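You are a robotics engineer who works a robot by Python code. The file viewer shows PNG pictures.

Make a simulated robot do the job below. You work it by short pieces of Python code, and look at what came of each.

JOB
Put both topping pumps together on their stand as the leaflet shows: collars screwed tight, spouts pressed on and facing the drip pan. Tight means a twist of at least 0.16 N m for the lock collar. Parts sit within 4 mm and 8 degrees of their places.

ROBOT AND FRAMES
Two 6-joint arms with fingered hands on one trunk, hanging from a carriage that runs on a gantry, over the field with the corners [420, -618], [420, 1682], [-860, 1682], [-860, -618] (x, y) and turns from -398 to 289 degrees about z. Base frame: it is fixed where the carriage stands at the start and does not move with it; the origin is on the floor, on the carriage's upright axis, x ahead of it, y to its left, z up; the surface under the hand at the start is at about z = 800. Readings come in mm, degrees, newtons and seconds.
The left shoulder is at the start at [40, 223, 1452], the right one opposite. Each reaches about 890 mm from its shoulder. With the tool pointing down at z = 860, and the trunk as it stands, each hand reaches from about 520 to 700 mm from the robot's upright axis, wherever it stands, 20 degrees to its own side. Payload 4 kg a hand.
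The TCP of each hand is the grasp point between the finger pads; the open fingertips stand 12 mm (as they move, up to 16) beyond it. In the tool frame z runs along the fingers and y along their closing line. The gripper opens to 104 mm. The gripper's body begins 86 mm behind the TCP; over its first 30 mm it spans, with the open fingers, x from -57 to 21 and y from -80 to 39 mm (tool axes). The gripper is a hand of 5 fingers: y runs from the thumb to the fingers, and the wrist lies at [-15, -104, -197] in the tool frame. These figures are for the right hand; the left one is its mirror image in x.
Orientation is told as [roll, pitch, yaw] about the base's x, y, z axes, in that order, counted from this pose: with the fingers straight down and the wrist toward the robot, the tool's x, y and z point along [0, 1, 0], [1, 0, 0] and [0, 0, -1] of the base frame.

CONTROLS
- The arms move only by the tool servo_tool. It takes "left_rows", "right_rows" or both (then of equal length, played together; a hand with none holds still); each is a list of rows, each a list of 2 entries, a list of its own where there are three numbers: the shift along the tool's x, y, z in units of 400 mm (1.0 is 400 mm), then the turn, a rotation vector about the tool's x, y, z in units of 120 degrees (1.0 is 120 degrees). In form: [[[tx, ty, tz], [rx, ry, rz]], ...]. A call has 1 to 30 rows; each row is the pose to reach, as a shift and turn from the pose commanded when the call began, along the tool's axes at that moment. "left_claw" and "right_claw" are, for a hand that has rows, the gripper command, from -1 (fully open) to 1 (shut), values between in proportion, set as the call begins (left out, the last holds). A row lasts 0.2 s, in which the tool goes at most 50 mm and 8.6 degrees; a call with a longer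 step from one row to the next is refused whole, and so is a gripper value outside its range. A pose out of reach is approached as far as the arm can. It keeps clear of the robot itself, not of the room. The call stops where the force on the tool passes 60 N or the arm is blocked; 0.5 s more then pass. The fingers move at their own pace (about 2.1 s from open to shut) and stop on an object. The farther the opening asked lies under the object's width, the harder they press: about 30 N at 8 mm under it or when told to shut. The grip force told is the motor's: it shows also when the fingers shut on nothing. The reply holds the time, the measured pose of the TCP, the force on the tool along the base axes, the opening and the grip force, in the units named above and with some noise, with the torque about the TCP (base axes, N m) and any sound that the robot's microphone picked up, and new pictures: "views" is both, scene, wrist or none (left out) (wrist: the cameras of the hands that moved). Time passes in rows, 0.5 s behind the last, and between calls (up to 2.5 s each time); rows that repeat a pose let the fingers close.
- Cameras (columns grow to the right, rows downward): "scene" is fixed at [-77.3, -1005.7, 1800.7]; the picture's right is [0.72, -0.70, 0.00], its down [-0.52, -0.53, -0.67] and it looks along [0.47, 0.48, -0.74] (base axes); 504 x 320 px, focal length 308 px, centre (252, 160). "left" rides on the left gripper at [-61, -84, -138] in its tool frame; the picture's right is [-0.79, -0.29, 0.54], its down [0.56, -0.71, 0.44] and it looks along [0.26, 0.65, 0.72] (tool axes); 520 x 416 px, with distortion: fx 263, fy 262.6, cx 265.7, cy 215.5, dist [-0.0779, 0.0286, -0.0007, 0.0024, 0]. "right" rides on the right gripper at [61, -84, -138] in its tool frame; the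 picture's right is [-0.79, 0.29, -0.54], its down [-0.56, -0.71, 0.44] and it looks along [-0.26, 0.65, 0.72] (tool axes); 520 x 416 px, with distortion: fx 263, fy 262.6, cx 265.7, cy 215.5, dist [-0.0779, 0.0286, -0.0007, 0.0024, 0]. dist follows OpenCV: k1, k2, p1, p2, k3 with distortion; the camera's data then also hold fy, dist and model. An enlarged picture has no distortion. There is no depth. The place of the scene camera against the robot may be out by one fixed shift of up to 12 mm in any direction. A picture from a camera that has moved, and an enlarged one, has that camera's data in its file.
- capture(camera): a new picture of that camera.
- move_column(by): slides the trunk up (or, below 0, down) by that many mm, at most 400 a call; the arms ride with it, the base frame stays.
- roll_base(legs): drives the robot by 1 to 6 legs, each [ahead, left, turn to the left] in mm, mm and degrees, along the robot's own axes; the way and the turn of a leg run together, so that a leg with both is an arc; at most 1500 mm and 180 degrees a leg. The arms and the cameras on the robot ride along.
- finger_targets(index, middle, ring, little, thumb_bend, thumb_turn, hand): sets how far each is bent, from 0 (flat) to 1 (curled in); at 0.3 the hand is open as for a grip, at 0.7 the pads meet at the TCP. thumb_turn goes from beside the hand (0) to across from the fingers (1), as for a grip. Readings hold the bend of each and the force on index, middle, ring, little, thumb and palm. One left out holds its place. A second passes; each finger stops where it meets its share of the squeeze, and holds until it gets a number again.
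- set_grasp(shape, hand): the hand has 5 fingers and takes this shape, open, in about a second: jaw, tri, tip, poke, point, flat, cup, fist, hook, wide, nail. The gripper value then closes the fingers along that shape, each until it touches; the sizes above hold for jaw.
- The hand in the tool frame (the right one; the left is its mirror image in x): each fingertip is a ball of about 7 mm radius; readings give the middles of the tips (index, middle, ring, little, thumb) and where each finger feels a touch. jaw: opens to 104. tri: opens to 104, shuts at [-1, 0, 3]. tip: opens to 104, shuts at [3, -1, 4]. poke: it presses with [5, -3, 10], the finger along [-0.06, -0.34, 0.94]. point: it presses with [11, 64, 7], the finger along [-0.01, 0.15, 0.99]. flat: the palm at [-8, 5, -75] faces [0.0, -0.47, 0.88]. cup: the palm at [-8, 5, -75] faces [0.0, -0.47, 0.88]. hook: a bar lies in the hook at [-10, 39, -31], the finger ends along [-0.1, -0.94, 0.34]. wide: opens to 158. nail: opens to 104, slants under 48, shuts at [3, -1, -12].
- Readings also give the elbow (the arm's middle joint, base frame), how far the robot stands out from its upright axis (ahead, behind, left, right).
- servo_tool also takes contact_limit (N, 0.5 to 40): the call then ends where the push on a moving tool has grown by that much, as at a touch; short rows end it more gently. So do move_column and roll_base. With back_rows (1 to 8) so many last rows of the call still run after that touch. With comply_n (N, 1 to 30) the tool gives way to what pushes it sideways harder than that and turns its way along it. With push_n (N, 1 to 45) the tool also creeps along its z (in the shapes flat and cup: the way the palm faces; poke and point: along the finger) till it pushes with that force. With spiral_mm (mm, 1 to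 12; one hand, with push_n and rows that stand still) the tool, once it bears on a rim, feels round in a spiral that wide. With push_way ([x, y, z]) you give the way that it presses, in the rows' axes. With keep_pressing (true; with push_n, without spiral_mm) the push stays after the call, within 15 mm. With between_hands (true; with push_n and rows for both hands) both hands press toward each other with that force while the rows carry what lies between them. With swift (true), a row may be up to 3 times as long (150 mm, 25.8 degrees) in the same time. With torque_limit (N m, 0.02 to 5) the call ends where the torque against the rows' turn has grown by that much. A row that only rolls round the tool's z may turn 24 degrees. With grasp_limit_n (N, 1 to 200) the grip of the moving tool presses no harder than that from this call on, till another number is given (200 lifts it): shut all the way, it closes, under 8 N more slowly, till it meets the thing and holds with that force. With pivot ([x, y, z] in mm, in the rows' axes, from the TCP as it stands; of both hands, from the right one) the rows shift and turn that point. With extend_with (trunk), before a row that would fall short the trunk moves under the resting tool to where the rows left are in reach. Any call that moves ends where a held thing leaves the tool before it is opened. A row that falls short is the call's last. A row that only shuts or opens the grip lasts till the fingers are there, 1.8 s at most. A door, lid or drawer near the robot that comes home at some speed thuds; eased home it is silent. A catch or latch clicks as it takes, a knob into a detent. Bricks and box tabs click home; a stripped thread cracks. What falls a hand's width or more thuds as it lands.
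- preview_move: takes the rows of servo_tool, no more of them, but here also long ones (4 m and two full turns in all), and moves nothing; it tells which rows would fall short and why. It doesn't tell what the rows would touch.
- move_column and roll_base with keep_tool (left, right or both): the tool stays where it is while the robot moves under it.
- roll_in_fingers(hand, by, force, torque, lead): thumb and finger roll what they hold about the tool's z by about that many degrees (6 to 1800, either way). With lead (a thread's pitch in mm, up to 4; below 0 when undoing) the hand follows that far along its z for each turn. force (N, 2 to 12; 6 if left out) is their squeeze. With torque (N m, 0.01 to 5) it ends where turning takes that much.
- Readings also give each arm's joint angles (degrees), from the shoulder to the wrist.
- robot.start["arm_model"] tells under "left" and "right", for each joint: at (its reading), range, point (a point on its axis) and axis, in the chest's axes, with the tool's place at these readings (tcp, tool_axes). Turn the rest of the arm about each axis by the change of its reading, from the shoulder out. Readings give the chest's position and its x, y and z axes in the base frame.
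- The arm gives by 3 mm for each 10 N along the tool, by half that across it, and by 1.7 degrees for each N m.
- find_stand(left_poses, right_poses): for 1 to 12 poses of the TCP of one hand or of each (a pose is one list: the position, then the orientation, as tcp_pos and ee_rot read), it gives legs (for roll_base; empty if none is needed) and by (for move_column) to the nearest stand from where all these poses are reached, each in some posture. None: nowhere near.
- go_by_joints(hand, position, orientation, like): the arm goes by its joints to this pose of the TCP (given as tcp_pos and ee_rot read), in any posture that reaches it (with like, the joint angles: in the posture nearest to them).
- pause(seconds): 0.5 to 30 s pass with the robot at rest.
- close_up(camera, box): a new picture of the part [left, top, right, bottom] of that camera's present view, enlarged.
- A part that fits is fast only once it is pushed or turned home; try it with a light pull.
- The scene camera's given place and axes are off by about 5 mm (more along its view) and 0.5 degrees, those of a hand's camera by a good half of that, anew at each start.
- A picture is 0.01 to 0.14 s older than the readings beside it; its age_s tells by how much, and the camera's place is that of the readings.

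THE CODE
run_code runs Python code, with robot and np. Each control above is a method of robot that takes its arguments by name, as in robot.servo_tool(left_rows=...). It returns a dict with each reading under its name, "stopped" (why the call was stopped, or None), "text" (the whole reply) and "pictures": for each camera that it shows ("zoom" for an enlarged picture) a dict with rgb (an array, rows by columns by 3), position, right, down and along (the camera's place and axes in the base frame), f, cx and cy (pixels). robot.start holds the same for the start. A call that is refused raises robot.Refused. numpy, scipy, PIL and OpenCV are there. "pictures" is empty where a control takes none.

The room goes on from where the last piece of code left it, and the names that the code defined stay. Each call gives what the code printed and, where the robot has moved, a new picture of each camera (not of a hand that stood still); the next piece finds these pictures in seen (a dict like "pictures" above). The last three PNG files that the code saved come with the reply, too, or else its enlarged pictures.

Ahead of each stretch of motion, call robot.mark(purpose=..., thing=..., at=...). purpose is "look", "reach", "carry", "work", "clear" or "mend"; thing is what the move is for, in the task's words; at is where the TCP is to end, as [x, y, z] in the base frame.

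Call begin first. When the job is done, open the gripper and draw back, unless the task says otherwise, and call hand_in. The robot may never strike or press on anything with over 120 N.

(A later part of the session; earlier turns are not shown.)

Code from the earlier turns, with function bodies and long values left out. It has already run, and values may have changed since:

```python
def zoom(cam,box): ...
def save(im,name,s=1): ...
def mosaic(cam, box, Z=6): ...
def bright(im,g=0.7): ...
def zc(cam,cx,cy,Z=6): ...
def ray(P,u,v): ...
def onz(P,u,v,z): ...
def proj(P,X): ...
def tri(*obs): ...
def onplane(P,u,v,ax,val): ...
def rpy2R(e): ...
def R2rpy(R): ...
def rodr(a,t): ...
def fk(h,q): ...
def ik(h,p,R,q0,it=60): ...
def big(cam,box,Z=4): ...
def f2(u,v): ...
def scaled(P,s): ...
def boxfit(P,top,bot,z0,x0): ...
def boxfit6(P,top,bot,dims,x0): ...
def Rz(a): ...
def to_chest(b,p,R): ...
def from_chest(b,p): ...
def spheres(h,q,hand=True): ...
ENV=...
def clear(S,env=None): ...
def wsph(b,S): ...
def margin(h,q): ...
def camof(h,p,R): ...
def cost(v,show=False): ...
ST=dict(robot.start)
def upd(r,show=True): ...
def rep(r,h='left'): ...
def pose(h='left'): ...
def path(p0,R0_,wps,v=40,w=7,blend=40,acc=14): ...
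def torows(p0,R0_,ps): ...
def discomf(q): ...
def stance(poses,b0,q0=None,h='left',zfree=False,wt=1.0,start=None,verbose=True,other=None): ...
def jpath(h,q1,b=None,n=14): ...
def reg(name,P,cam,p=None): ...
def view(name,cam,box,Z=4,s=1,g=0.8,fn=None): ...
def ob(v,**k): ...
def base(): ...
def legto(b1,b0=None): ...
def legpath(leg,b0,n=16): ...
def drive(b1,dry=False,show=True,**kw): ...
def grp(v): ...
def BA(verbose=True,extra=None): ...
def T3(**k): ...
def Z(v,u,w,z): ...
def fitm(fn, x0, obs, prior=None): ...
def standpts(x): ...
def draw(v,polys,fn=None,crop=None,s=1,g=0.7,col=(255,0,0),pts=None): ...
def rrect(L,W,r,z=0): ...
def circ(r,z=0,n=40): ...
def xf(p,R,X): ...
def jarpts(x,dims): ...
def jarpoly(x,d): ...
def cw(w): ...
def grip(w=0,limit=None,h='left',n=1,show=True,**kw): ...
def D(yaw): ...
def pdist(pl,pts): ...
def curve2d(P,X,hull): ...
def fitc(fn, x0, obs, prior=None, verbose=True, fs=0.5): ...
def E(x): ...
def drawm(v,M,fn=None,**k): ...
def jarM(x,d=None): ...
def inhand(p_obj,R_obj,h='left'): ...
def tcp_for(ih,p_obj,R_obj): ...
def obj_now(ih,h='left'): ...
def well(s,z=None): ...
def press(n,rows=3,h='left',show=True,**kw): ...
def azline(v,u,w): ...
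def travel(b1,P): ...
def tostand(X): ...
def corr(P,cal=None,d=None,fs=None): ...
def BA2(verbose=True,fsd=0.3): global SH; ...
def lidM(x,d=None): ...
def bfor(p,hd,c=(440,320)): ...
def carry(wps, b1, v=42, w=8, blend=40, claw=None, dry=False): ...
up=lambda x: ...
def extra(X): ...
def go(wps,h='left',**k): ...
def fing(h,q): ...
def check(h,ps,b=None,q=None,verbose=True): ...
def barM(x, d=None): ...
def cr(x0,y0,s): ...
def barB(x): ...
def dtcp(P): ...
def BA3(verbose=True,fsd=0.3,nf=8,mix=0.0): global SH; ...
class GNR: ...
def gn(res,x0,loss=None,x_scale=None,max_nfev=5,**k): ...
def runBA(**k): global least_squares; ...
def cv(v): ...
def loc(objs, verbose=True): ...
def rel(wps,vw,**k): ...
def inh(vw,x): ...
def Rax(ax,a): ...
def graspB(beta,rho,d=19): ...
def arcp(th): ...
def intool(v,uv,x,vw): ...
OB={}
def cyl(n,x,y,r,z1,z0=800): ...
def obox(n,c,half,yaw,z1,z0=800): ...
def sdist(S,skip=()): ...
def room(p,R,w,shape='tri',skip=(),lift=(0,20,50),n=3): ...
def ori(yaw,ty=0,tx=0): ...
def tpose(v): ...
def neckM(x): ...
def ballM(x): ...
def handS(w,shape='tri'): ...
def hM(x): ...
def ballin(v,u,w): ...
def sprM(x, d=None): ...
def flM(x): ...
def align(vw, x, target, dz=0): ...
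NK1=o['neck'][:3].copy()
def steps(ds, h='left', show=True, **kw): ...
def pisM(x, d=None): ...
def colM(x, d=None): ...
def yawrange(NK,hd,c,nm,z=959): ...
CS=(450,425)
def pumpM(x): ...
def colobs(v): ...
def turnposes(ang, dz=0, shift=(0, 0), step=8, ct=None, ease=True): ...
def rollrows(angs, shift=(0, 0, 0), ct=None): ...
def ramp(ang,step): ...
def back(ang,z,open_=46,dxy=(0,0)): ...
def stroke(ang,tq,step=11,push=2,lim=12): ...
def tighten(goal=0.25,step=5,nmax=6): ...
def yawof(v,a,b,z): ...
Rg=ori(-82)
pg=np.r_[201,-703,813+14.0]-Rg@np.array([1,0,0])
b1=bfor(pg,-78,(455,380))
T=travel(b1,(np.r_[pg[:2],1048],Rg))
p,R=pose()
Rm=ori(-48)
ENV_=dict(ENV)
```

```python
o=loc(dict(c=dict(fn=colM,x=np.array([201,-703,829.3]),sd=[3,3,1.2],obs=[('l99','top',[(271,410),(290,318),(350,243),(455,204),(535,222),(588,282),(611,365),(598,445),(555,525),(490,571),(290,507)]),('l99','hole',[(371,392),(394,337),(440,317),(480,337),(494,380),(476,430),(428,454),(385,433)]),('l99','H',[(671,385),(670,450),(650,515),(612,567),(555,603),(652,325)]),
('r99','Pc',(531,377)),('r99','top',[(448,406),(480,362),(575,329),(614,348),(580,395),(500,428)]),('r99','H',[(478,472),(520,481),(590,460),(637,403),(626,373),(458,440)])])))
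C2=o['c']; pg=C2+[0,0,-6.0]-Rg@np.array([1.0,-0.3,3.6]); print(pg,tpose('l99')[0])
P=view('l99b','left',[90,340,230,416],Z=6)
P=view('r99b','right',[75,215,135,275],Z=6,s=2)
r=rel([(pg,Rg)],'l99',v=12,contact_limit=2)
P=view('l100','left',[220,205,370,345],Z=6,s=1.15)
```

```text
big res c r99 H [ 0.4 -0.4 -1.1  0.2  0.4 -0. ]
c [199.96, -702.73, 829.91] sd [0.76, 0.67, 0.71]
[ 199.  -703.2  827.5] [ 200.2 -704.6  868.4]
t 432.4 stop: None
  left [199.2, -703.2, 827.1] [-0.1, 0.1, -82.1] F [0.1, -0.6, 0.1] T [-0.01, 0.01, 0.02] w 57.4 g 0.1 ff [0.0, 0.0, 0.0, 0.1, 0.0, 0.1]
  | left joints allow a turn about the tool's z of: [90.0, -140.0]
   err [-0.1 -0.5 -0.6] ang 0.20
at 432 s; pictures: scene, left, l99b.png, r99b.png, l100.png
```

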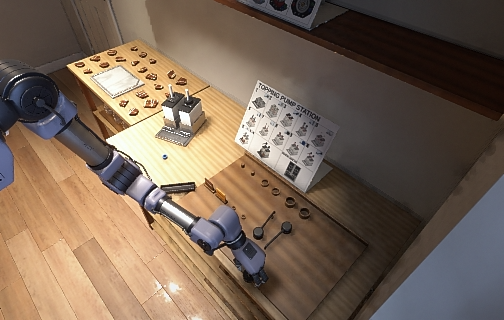

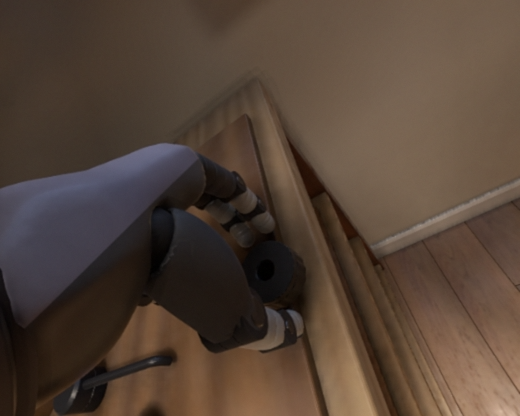

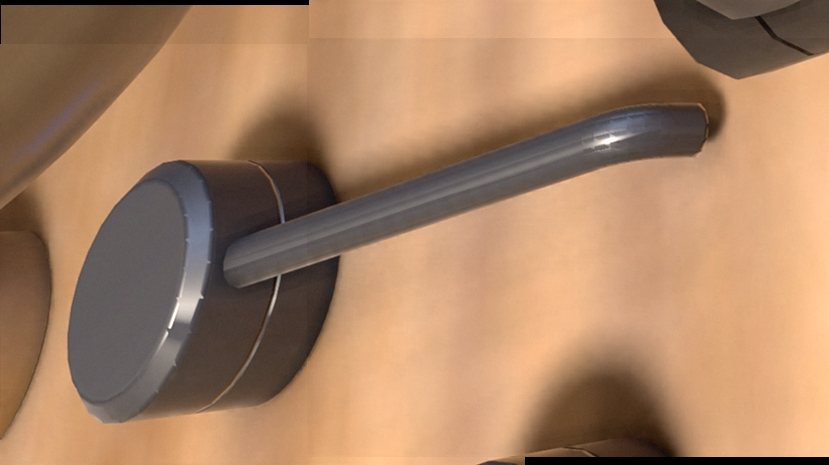

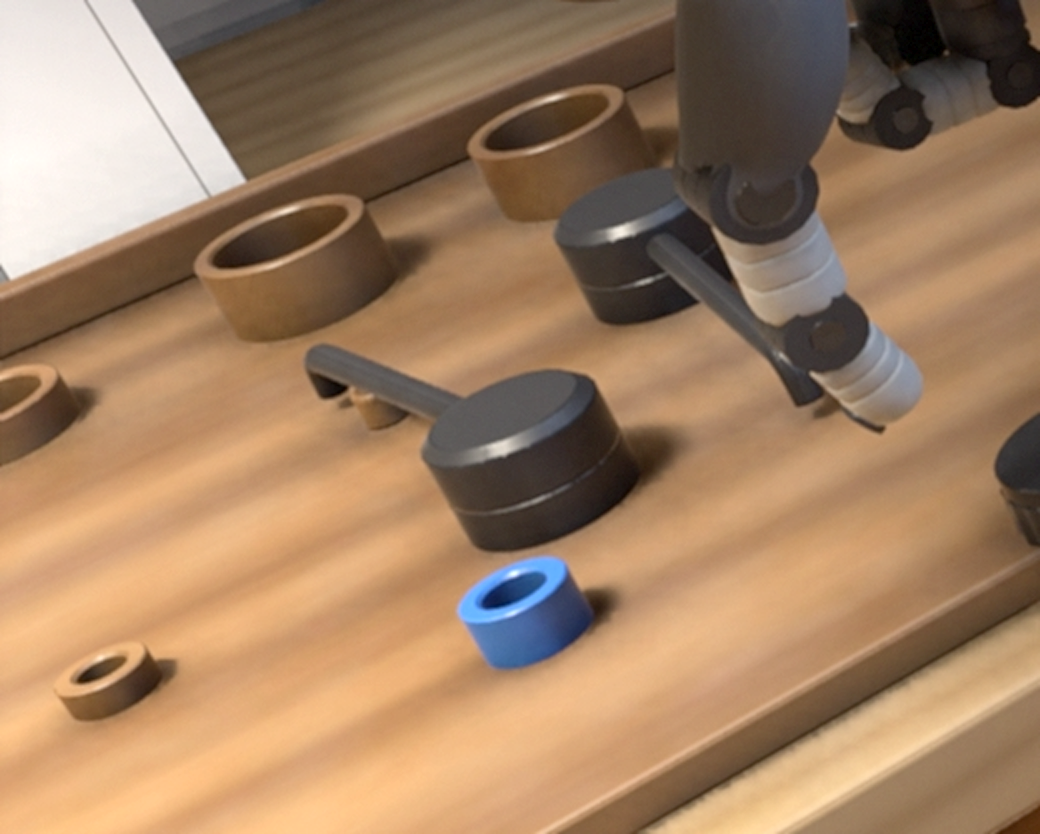

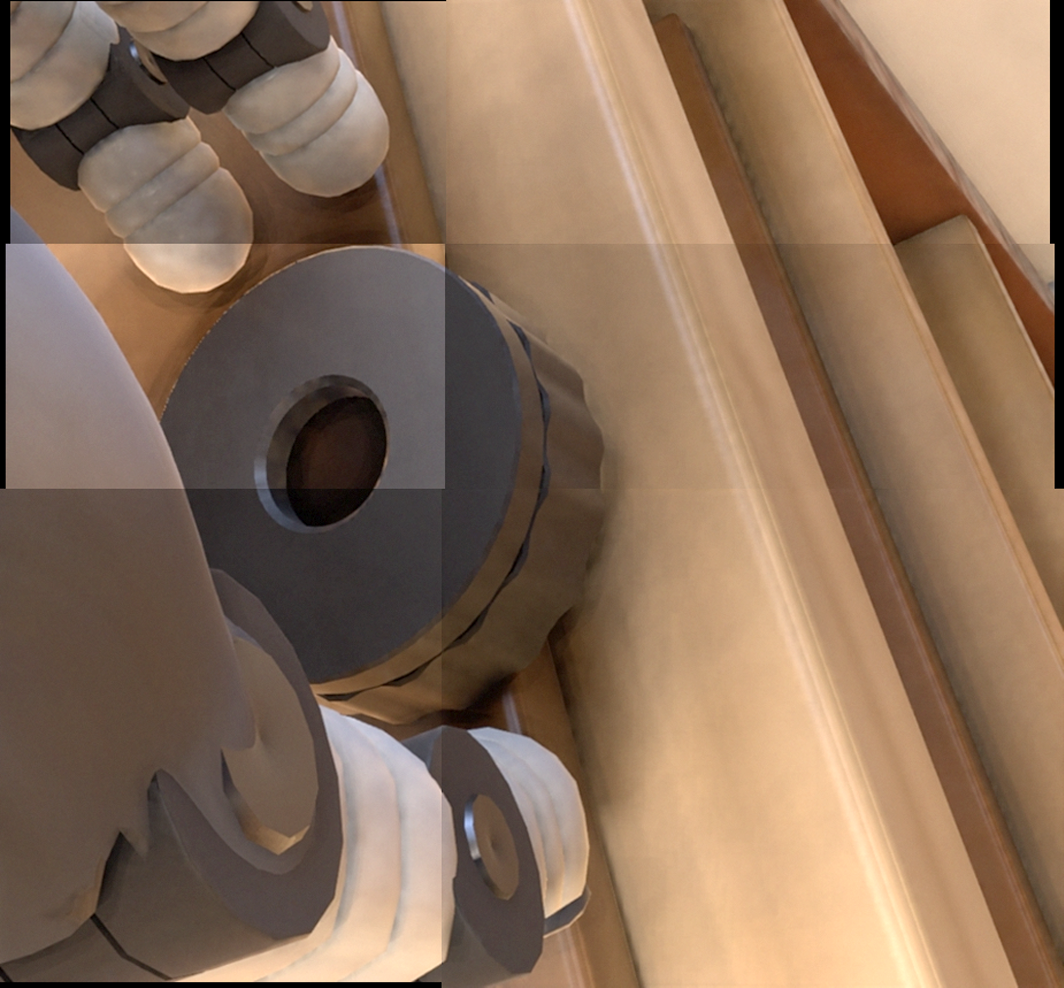

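```python
r=grip(0,limit=12,n=7); print(r['left_fingertips'])
assert 30<r['left_gripper_width']<39 and r['left_gripper_force']>6
del OB['collar2']
Rd=ori(-70); hov=(np.r_[NK1[:2],1047]-Rd@np.array([0.8,-0.3,0]),Rd)
robot.mark(purpose='carry',thing='second lock collar',at=[489,106,971])
b1=bfor(hov[0],-66,CS); T=travel(b1,hov); print(b1,T[0]); check('left',[hov],b1)
p,R=pose()
r=go([(p+[0,0,50],R),T],v=34,acc=9,blend=25,show=False)
assert r['left_gripper_force']>5 and not r['stopped']
drive(b1); print(ST['left_fingertips'])
P=view('l101','left',[225,220,375,360],Z=6,s=1.15)
P=view('r101','right',[75,135,155,235],Z=6,s=1.7)
```

```text
t 435.1 stop: None
  left [199.8, -703.9, 829.2] [0.0, 0.2, -82.1] F [0.0, -0.6, 0.7] T [-0.01, 0.01, 0.01] w 34.3 g 8.6 ff [3.9, 4.4, 0.1, 0.0, 8.3, 0.0]
  | left_touch: [[-6.9, 17.7, 5.0], [8.9, 19.1, 4.6], -, -, [0.5, -22.1, 5.0]]
  | left joints allow a turn about the tool's z of: [90.0, -140.0]
[[-8.3, 23.7, 3.7], [9.8, 22.9, 4.1], [27.1, -5.0, -65.9], [42.9, -7.2, -69.5], [-0.8, -26.9, 2.5]]
[ -82.6  343.7  -66.  1453. ] [ 241.  -686.7 1047. ]
check left n 1 ikerr 0.0 margin 28 dq 36 j2min 44 clear (76.0, 'rodL', 18) q [ -9.4  44.4   0.  116.   34.9 -63.5  15.6]
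   err [ 0.7  1.1 -2.6] ang 0.52
leg [-589.1  387.8   11.9] {'left': (20.0, 'rodL', 22), 'right': (235.0, 'sill', 29)} ymin -335 tcp max x 489 end [ 489.3  106.6 1044.4]
t 441.3 stop: None
  left [490.1, 103.8, 1045.3] [-0.3, -0.5, -70.1] F [0.2, -0.3, 0.1] T [0.03, 0.0, 0.02] w 33.4 g 8.6 ff [3.0, 4.5, 0.0, 0.1, 7.5, 0.0]
  | left_touch: [[-5.7, 17.5, 5.8], [8.1, 18.6, 4.7], -, -, [2.0, -22.4, 3.5]]
[[-8.3, 23.7, 3.7], [9.8, 22.9, 4.1], [27.1, -4.6, -65.5], [43.3, -7.2, -71.2], [-0.8, -26.9, 2.5]]
at 441 s; pictures: scene, right, left, l101.png, r101.png
```

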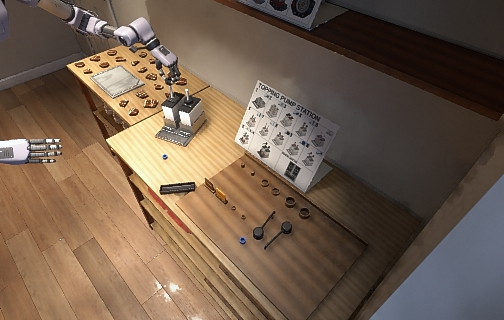

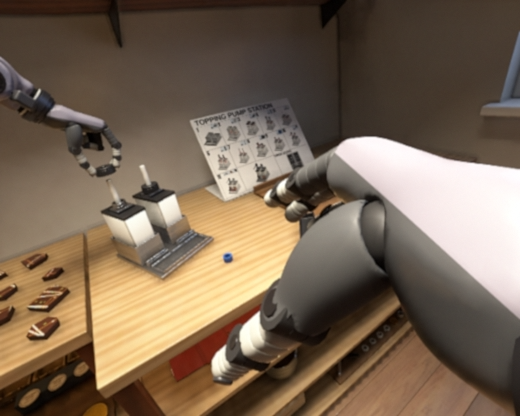

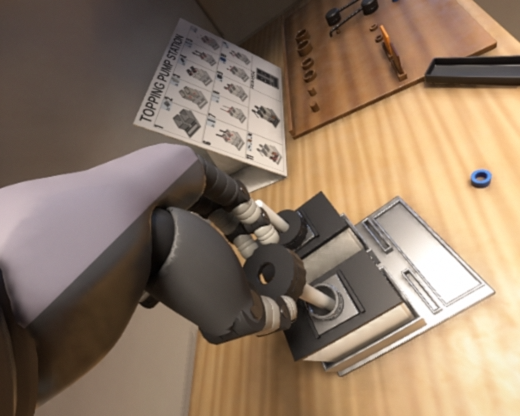

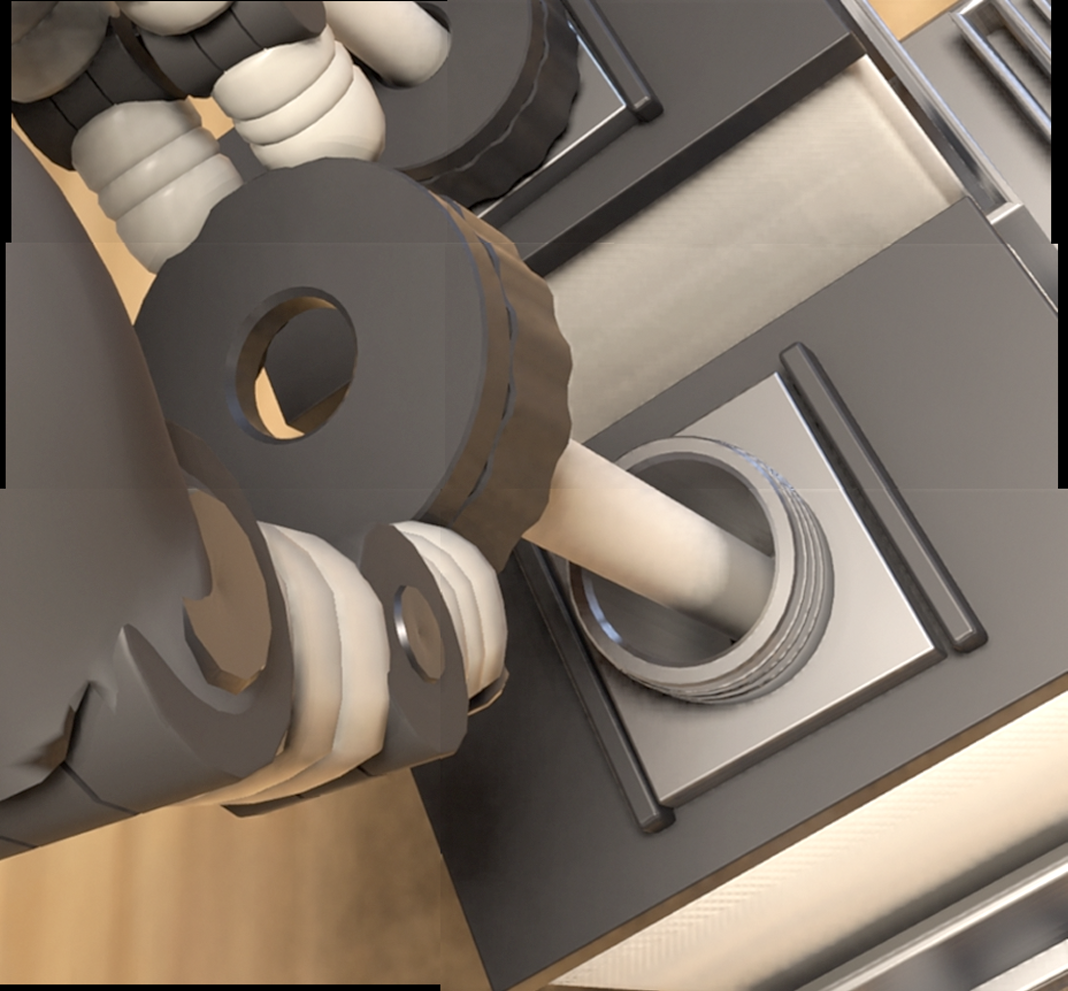

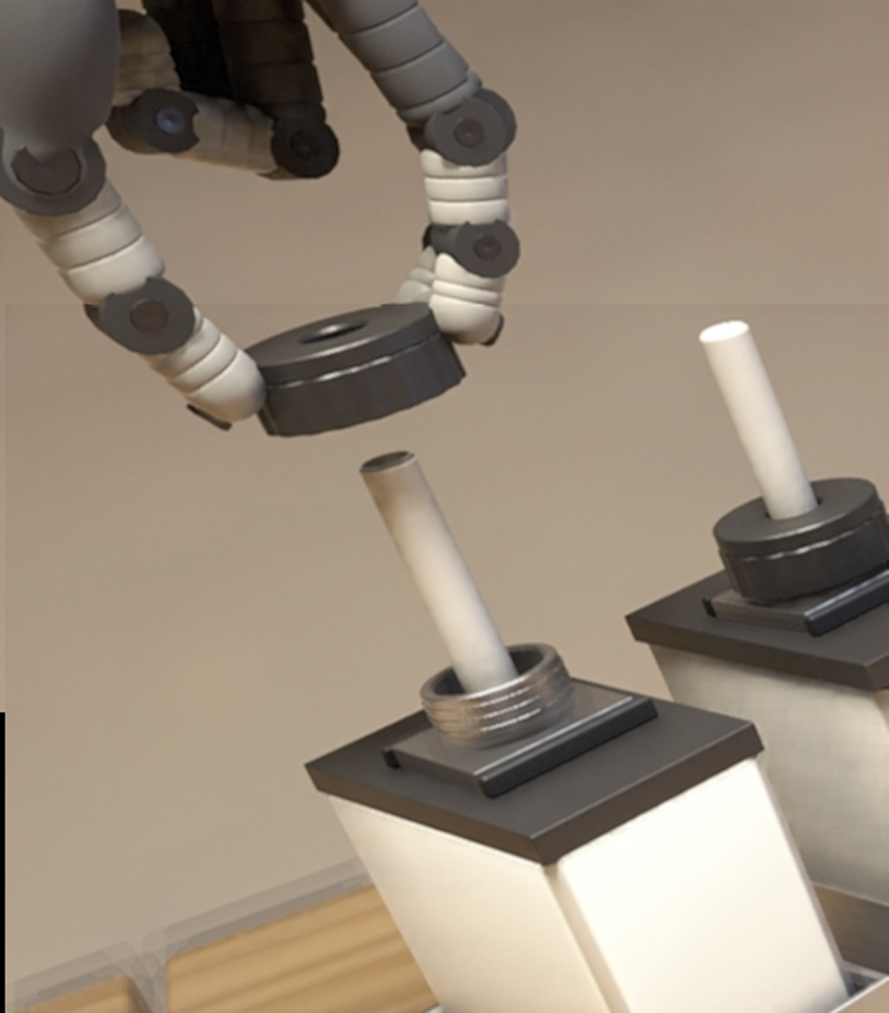

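```python
p,R=pose()
def colobs(v): return [(v,'top',[(134,330),(183,240),(257,179),(342,157),(422,185),(470,247),(487,340),(470,440),(427,513)]),(v,'H',[(572,370),(570,440),(547,512),(556,295),(520,250)])]
o=loc(dict(n=dict(fn=pumpM,x=np.r_[NK1,21.3,-0.2,0.9,55],sd=[2,2,.5,1,1.2,1,.5],obs=[('l101','lip',[(775,560),(762,612),(722,654),(670,666),(752,487),(705,456)]),('l101','Pfr',(777,373)),('l101','Pfl',(933,647)),('l101','Pbl',(661,801)),('l101','Hr',[(578,443),(670,499),(760,553),(535,544),(625,587),(720,633)]),
 ('r101','Pt',(387,462)),('r101','Hr',[(363,480),(410,582),(455,675),(420,468),(466,567),(510,658)]),('r101','Pc',(488,673)),('r101','Hn',[(420,698),(431,731),(562,661),(575,696)])]),
 c=dict(fn=colM,x=np.r_[p+[0,0,2],0,0],obs=colobs('l101')+[('l101','hole',[(225,380),(252,315),(307,286),(345,302),(358,347),(335,414),(284,445),(240,424)]),
 ('r101','Pc',(332,331)),('r101','top',[(247,352),(295,324),(365,306),(425,305),(395,332),(315,359)]),('r101','H',[(272,435),(322,432),(395,412),(464,378),(450,342)])])))
tp=o['n'][:3]+o['n'][4:7]; print(o['c'][:3]-tp); pt,Rt=tpose('l101'); CT=Rt.T@(o['c'][:3]-pt); print(CT)
NK1=o['n'][:3].copy(); e=tp-o['c'][:3]
assert np.hypot(*e[:2])<6 and abs(o['c'][3])<2.5 and abs(o['c'][4])<2.5
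zs=[4,9,14,19,23,26,28,30,32,34,37,40,44]
r=steps([[e[0]*min(1,(i+1)/2),e[1]*min(1,(i+1)/2),-z] for i,z in enumerate(zs)],contact_limit=1.8)
P=view('l102','left',[225,220,375,360],Z=6,s=1.15)
P=view('r102','right',[90,150,155,225],Z=6,s=2.0)
```

```text
big res c r101 top [-1.4  0.5  0.4 -0.5  0.1  0.5]
n [489.61, 106.68, 959.84, 21.5, -0.22, 0.44, 54.88] sd [0.76, 0.64, 0.46, 0.37, 0.51, 0.25, 0.37]
c [492.92, 105.91, 1044.65, -0.53, -0.23] sd [0.74, 0.63, 0.5, 0.61, 0.42]
[ 3.5 -1.2 29.9]
[ 2.2 -1.5 -0.1]
t 444.6 stop: None
  left [487.8, 105.6, 1000.7] [-0.2, -0.5, -70.1] F [-1.1, -0.1, -0.4] T [0.0, 0.03, -0.02] w 34.1 g 8.2 ff [3.2, 4.9, 0.1, 0.0, 8.0, 0.0]
  | left_touch: [[-6.3, 18.6, 6.3], [9.6, 19.3, 3.6], -, -, [0.4, -21.5, 3.9]]
  | left joints allow a turn about the tool's z of: [100.0, -120.0]
at 445 s; pictures: scene, left, l102.png, r102.png
```

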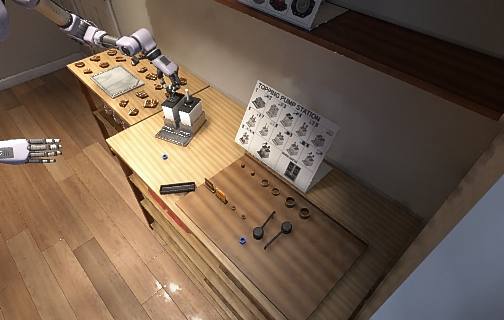

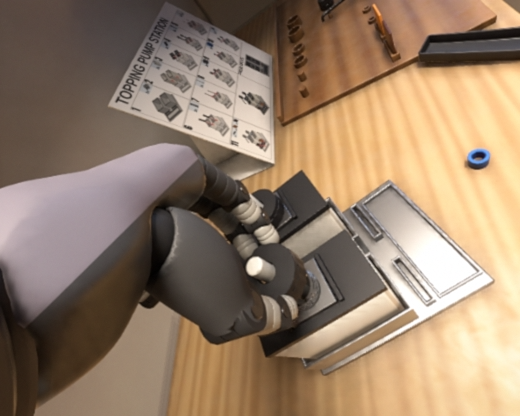

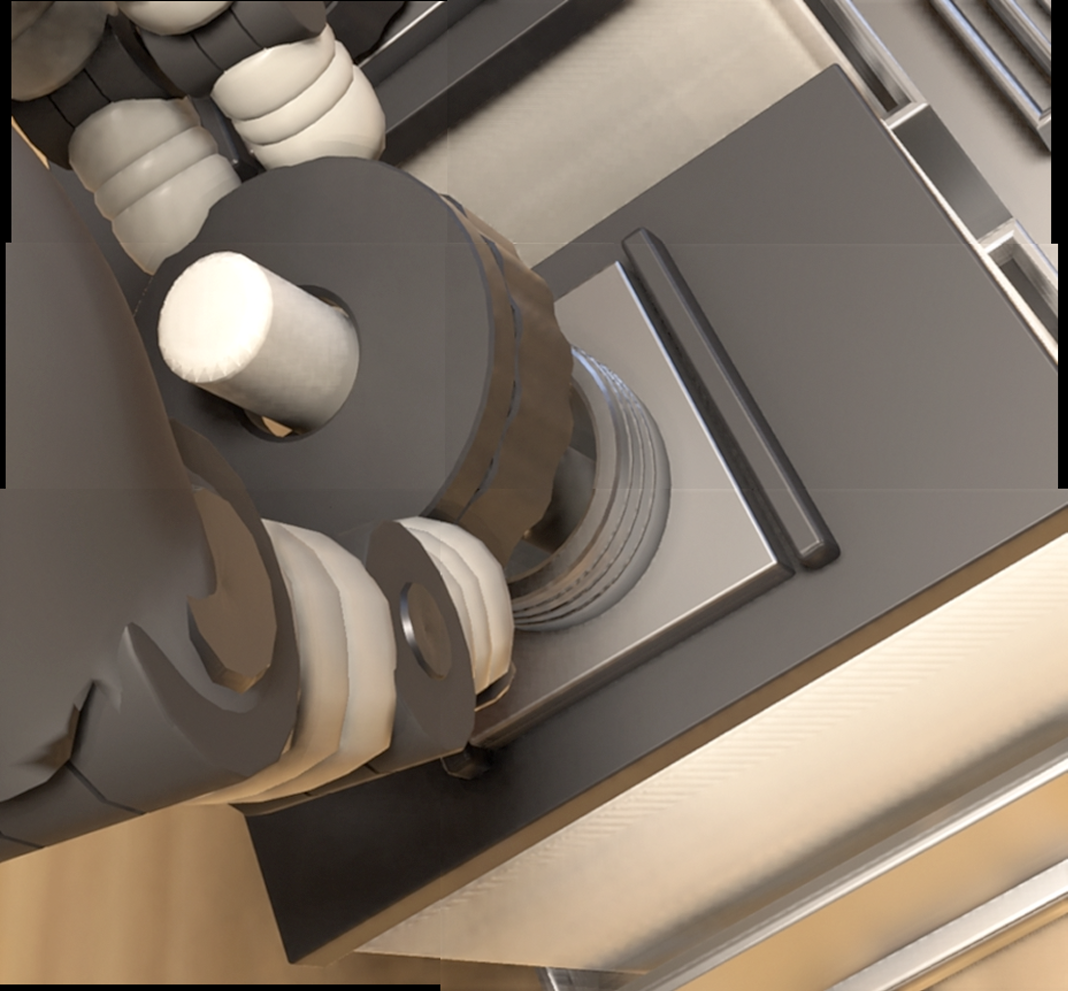

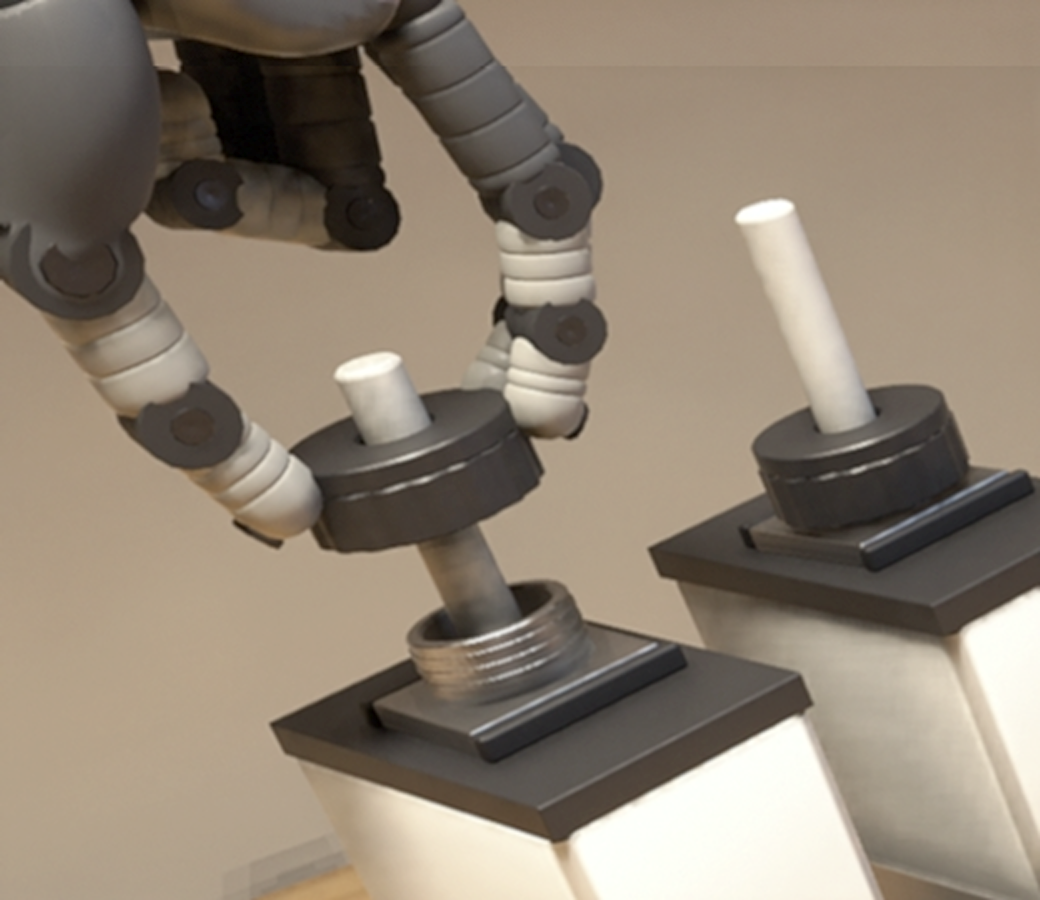

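```python
p,R=pose()
c102=[('top',[(136,315),(185,240),(257,178),(345,156),(425,185),(473,247),(490,345),(472,440),(428,515)]),('H',[(573,375),(570,442),(548,512),(555,295),(520,250)])]
o=loc(dict(n=dict(fn=pumpM,x=np.r_[NK1,21.4,-0.2,0.4,54.9],sd=[2,2,.5,1,2,2,.5],obs=[('l102','Pfr',(617,262)),('l102','Pfl',(776,560)),('l102','Pbl',(474,745)),('l102','Pt',(210,317)),('r102','Pt',(367,366)),('r102','Hn',[(407,645),(419,682),(579,610),(593,646)])]),
 c=dict(fn=colM,x=np.r_[p,0,0],sd=[9,9,9,3,3],obs=[('l102',*a) for a in c102]+[('r102','H',[(328,549),(390,548),(470,524),(544,472),(530,435)]),('r102','top',[(293,448),(450,392),(497,392),(440,452),(360,472)])])))
print(o['c'][:3]-o['n'][:3]); pt,Rt=tpose('l102'); CT=Rt.T@(o['c'][:3]-pt); print(pt,CT,Rt.T@E(np.r_[o['c'][3:5],0])[:,2])
```

```text
big res n r102 Hn [ 0.1 -1.1 -0.3  0.2]
n [489.86, 107.1, 959.87, 21.81, -0.28, 0.41, 54.7] sd [0.76, 0.64, 0.44, 0.38, 0.49, 0.28, 0.4]
c [489.52, 107.74, 1000.73, -0.03, -0.96] sd [0.75, 0.65, 0.54, 0.62, 0.46]
[-0.3  0.6 40.9]
[ 488.3  105.6 1000.6] [ 1.9 -1.6 -0.2] [-0.  0. -1.]
at 445 s; pictures: none, as the robot has not moved
```

```python
e=o['n'][:2]-o['c'][:2]
p,R,ps=turnposes(100,-22,e); check('left',ps)
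r=upd(robot.servo_tool(left_rows=torows(p,R,ps)))
P=view('l103','left',[225,220,375,360],Z=6,s=1.15,g=0.6)
P=view('r103','right',[90,160,155,230],Z=6,s=2.0,g=0.65)
```

```text
check left n 15 ikerr 0.2 margin 16 dq 7 j2min 7 clear (9.0, 'rodL', 18) q [ 11.6   6.7   0.   86.4 -31.4 -99.5  89.5]
t 447.8 stop: None
  left [490.4, 106.0, 979.6] [-0.3, -0.5, 29.7] F [-0.8, 0.6, 0.1] T [-0.02, 0.0, 0.01] w 34.1 g 8.6 ff [3.0, 4.5, 0.0, 0.1, 7.3, 0.1]
  | left_touch: [[-6.0, 18.5, 4.4], [9.2, 19.0, 4.4], -, -, [1.2, -21.9, 3.8]]
  | left joints allow a turn about the tool's z of: [200.0, -30.0]
at 448 s; pictures: scene, left, l103.png, r103.png
```

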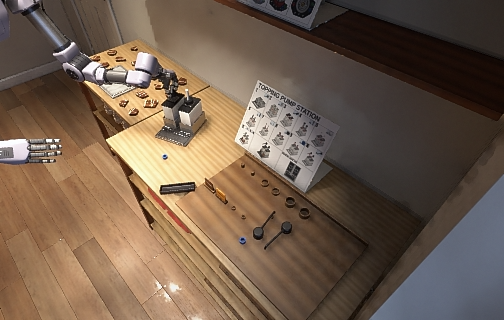

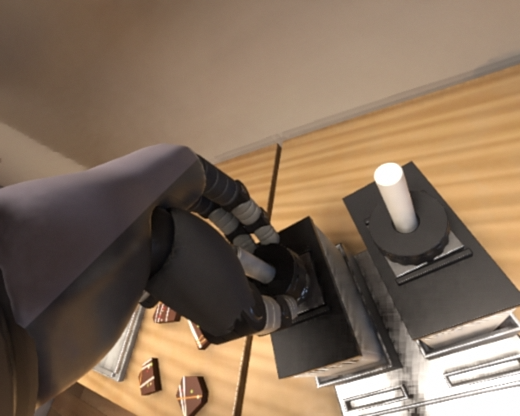

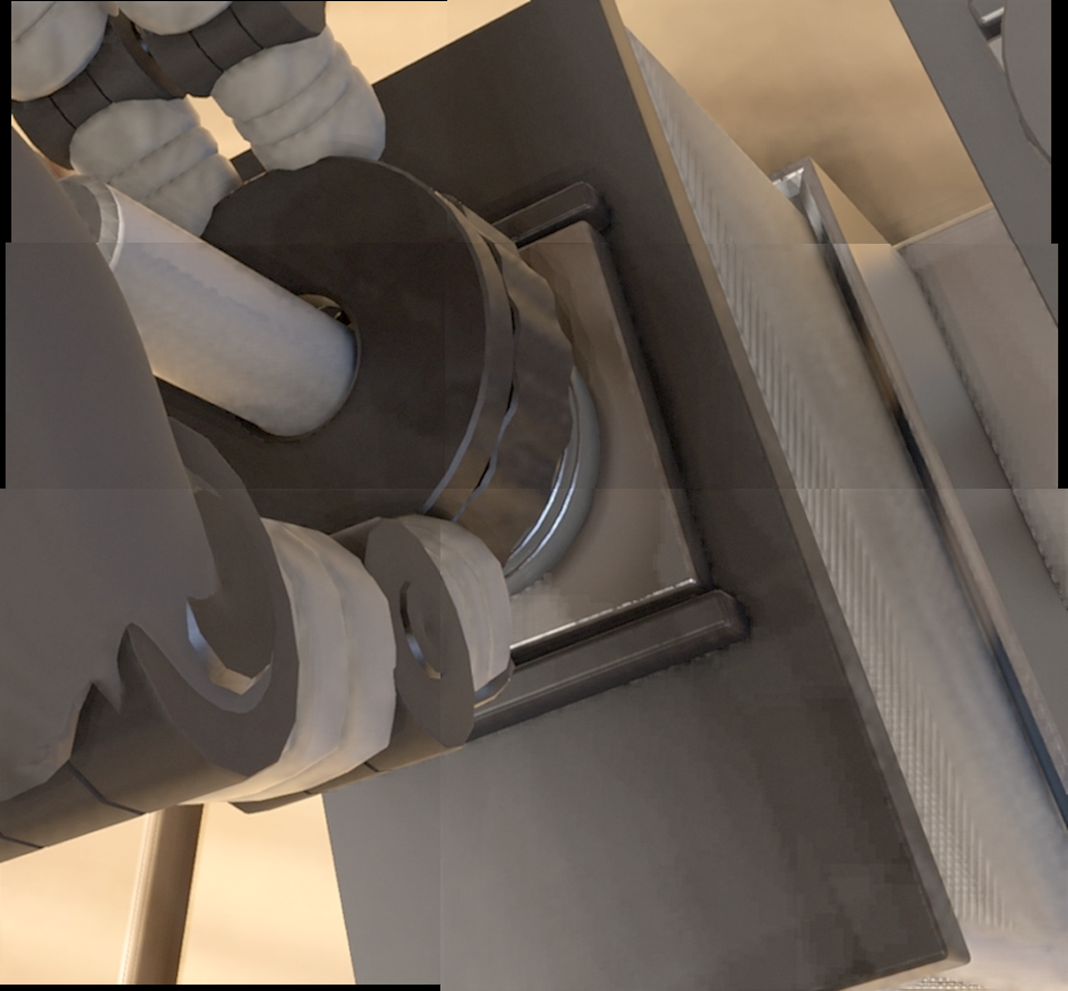

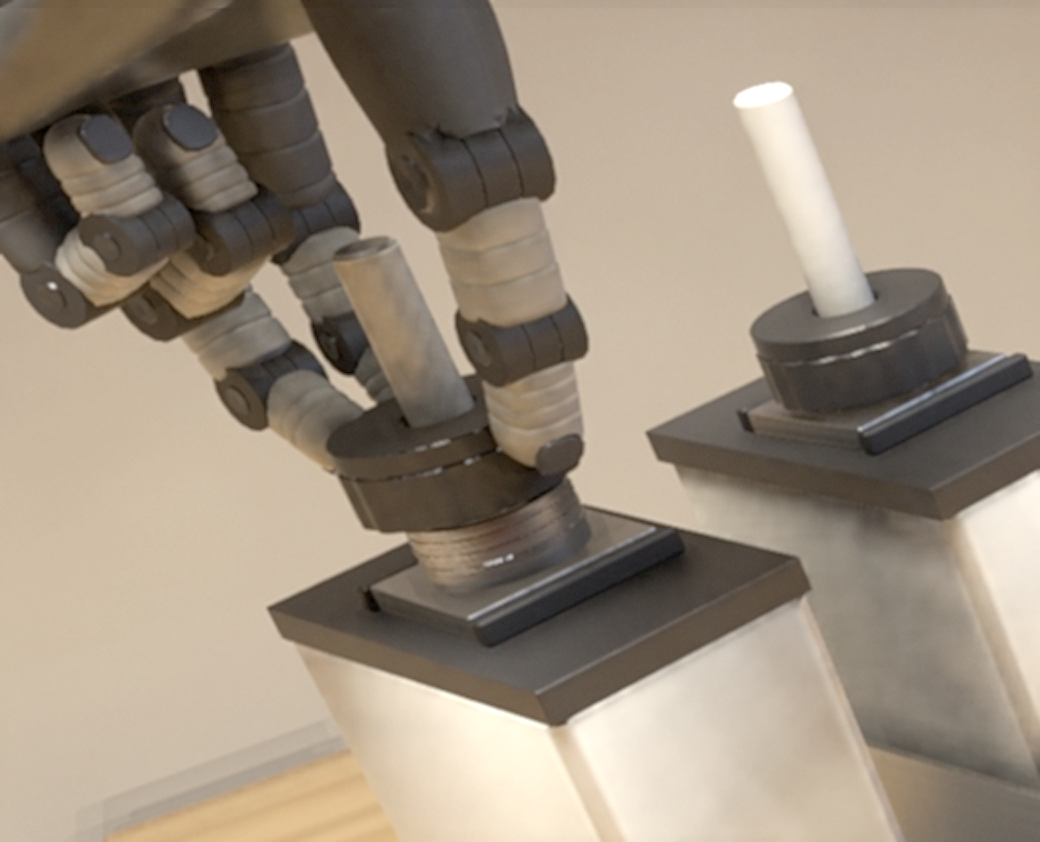

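```python
p,R=pose()
o=loc(dict(n=dict(fn=pumpM,x=np.r_[NK1,21.6,0,0,54.8],sd=[2,2,.4,.5,2,2,.5],obs=[('l103','Pbr',(583,223)),('l103','Pfr',(696,580)),('l103','Hn',[(601,440),(585,520),(540,578)]),('r103','Pt',(365,249)),('r103','Pfr',(655,529)),('r103','Hn',[(418,565),(577,495),(591,530)])]),
 c=dict(fn=colM,x=np.r_[p,0,0],sd=[9,9,9,1.5,1.5],obs=[('l103','top',[(257,179),(342,157),(422,185),(470,247),(487,340),(470,440),(425,511)]),('l103','H',[(573,370),(570,440),(547,512),(556,295),(520,250)]),('r103','H',[(326,448),(344,486),(365,526),(410,534),(490,518)])])))
print(o['c'][:3]-o['n'][:3])
e=(o['n'][:3]-o['c'][:3])*0.8; zc0=o['c'][2]-o['n'][2]; z0=pose()[0][2]
assert np.hypot(*e[:2])<2.5
r=steps([[e[0],e[1],-z] for z in (0.5,1.5,3,4.5,6,7.5,9,10.5,12,13.5,15)],contact_limit=2.5)
print('collar top over neck top',zc0+pose()[0][2]-z0)
P=view('r104','right',[90,170,140,225],Z=6,s=2.0,g=0.6)
```

```text
n [488.54, 106.59, 959.83, 21.53, 0.08, 0.23, 54.82] sd [0.73, 0.65, 0.37, 0.37, 1.68, 0.37, 0.4]
c [488.88, 107.23, 979.6, -0.33, -1.26] sd [0.76, 0.67, 0.53, 0.63, 0.8]
[ 0.3  0.6 19.8]
t 449.6 stop: stopped in row 7 (left hand): the force on the tool changed by as much as was asked; the commanded pose now lies on the row's line, as far along as the tool got
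  left [491.9, 105.0, 973.5] [-0.2, -0.5, 29.7] F [-0.6, -0.1, 1.2] T [0.0, 0.0, 0.06] w 33.9 g 10.3 ff [3.5, 5.8, 0.1, 0.1, 10.0, 0.0]
  | left_touch: [[-6.1, 17.2, 5.3], [8.3, 19.2, 4.2], -, -, [0.9, -21.5, 4.2]]
  | left joints allow a turn about the tool's z of: [210.0, -30.0]
  | stopped in row 7 (left hand): the force on the tool changed by as much as was asked; the commanded pose now lies on the row's line, as far along as the tool got
collar top over neck top 13.667371156197987
at 450 s; pictures: scene, left, r104.png
```

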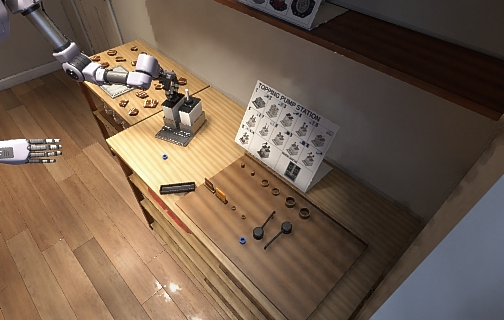

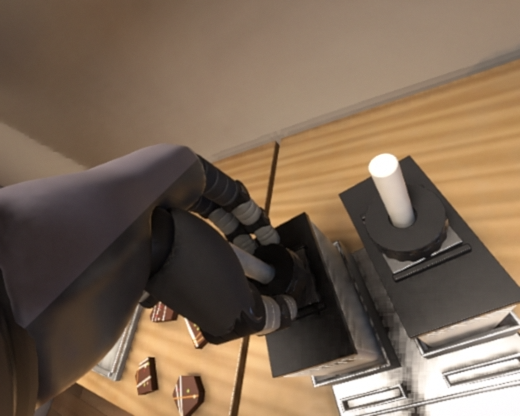

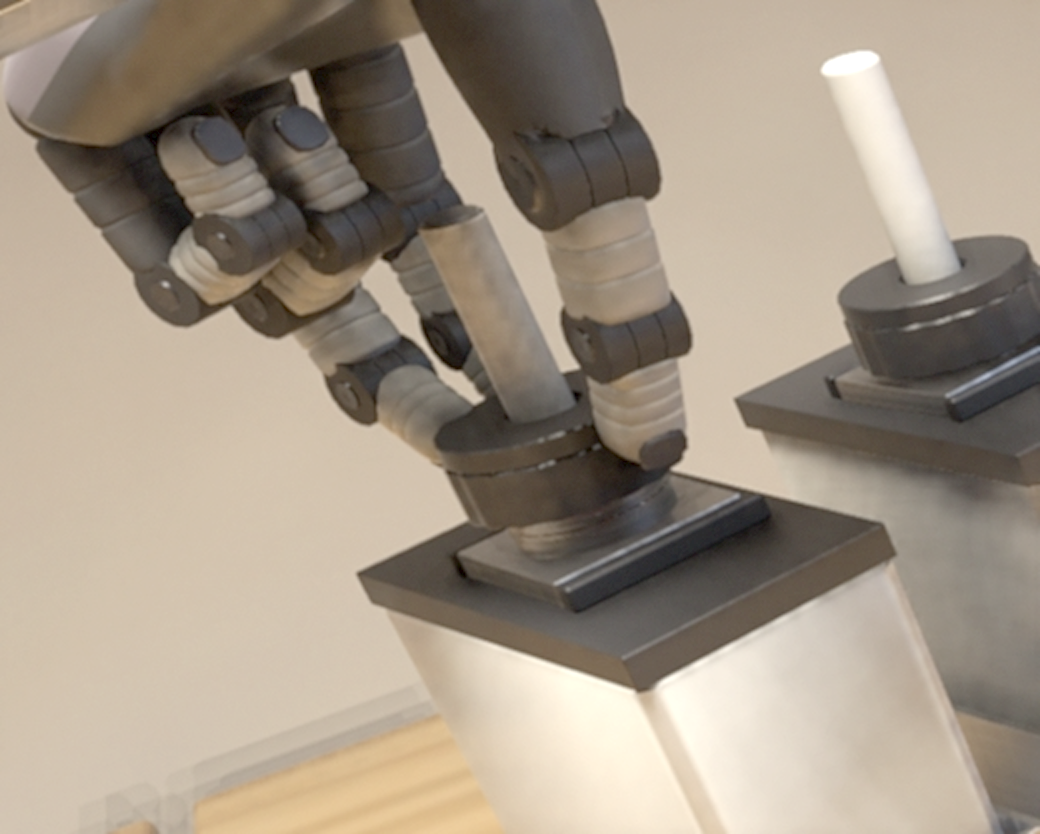

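```python
import inspect
print(pose(), base())
```

```text
(array([491.9, 105. , 973.5]), array([[-0.5,  0.9,  0. ],
       [ 0.9,  0.5,  0. ],
       [-0. ,  0. , -1. ]])) [ -79.1  341.1  -65.9 1452.2]
at 450 s; pictures: none, as the robot has not moved
```

```python
robot.mark(purpose='work',thing='second lock collar',at=[489,106,963])
p,R,ps=turnposes(-168,0,(0,0),step=8.4); print(len(ps)); check('left',ps)
z0=pose()[0][2]
r=upd(robot.servo_tool(left_rows=torows(p,R,ps),push_n=3,torque_limit=0.15))
print(z0-pose()[0][2], r['stopped'])
view('l130','left',[225,220,375,360],Z=6,s=1.15)
view('r130','right',[70,125,170,225],Z=6,s=1.4)
```

```text
22
check left n 22 ikerr 0.2 margin 18 dq 11 j2min 7 clear (3.0, 'rodL', 18) q [ 10.6  39.    0.   84.8  74.8 -86.8 -74.6]
t 454.5 stop: None
  left [487.4, 106.6, 971.2] [-0.5, -0.5, -138.1] F [1.1, 2.0, 3.0] T [-0.02, 0.01, 0.04] w 34.2 g 12.3 ff [3.6, 6.8, 0.0, 0.1, 12.5, 0.0]
  | left_touch: [[-6.1, 18.0, 4.3], [9.1, 18.4, 3.7], -, -, [1.0, -22.3, 4.3]]
  | left joints allow a turn about the tool's z of: [40.0, -200.0]
2.2999999999999545 None
at 455 s; pictures: scene, left, l130.png, r130.png
```

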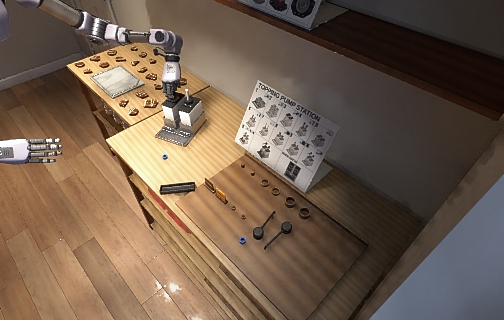

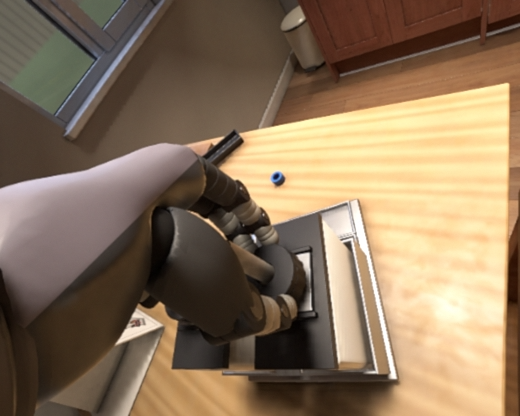

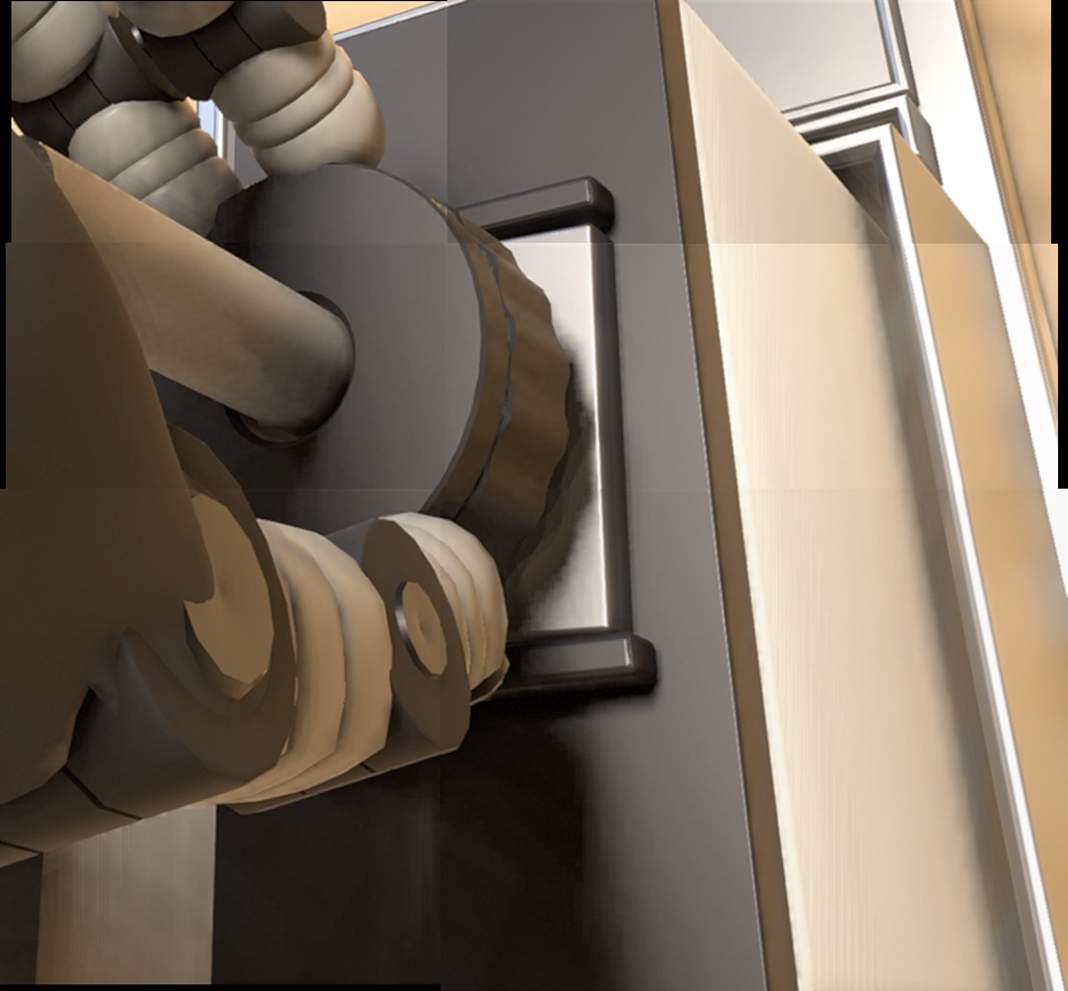

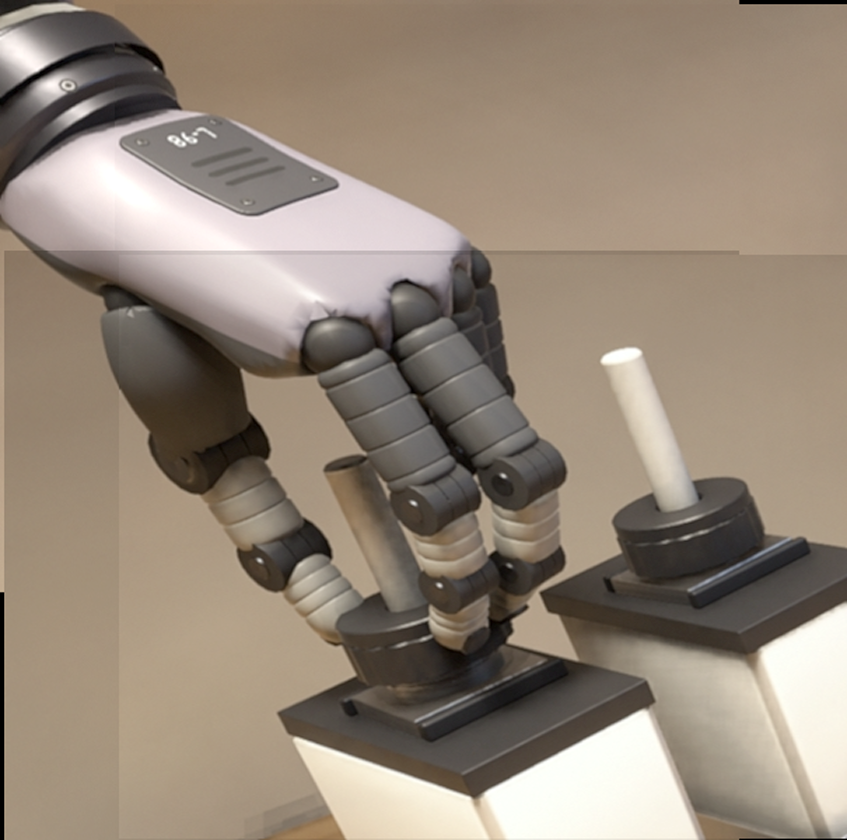

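```python
print(pose()[0]+pose()[1]@CT)
CT=np.array([1.5,-1.0,-1.0])
back(168,970.6)
print(pose()[0]+pose()[1]@CT)
r=stroke(168,0.12,9)
view('r131','right',[70,125,170,225],Z=6,s=1.4)
```

```text
[489.9 106.3 971.3]
t 458.6 stop: None
  left [491.0, 105.3, 970.9] [0.1, 0.3, 30.0] F [-1.0, 0.2, 0.7] T [0.02, 0.02, 0.01] w 46.4 g 0.0 ff [0.0, 0.1, 0.1, 0.1, 0.1, 0.0]
  | left joints allow a turn about the tool's z of: [210.0, -30.0]
[489.4 106.1 971.9]
t 460.3 stop: None
  left [490.9, 105.2, 971.1] [0.1, 0.3, 29.8] F [0.0, 0.4, 0.2] T [-0.01, 0.01, -0.01] w 36.1 g 9.3 ff [4.3, 3.2, 0.0, 0.1, 7.4, 0.0]
  | left_touch: [[-5.3, 19.3, 4.4], [8.2, 19.7, 5.2], -, -, [0.1, -20.9, 3.5]]
  | left joints allow a turn about the tool's z of: [210.0, -30.0]
t 465.0 stop: None
  left [486.3, 107.2, 971.4] [-0.3, -0.6, -138.0] F [1.4, -0.3, 2.7] T [0.0, -0.04, 0.03] w 34.1 g 11.7 ff [5.2, 5.7, 0.1, 0.0, 11.1, 0.0]
  | left_touch: [[-4.6, 20.1, 4.6], [7.8, 19.7, 4.3], -, -, [1.2, -21.4, 4.0]]
  | left joints allow a turn about the tool's z of: [40.0, -200.0]
turned 167.8 sank -0.2999999999999545
at 465 s; pictures: scene, r131.png
```

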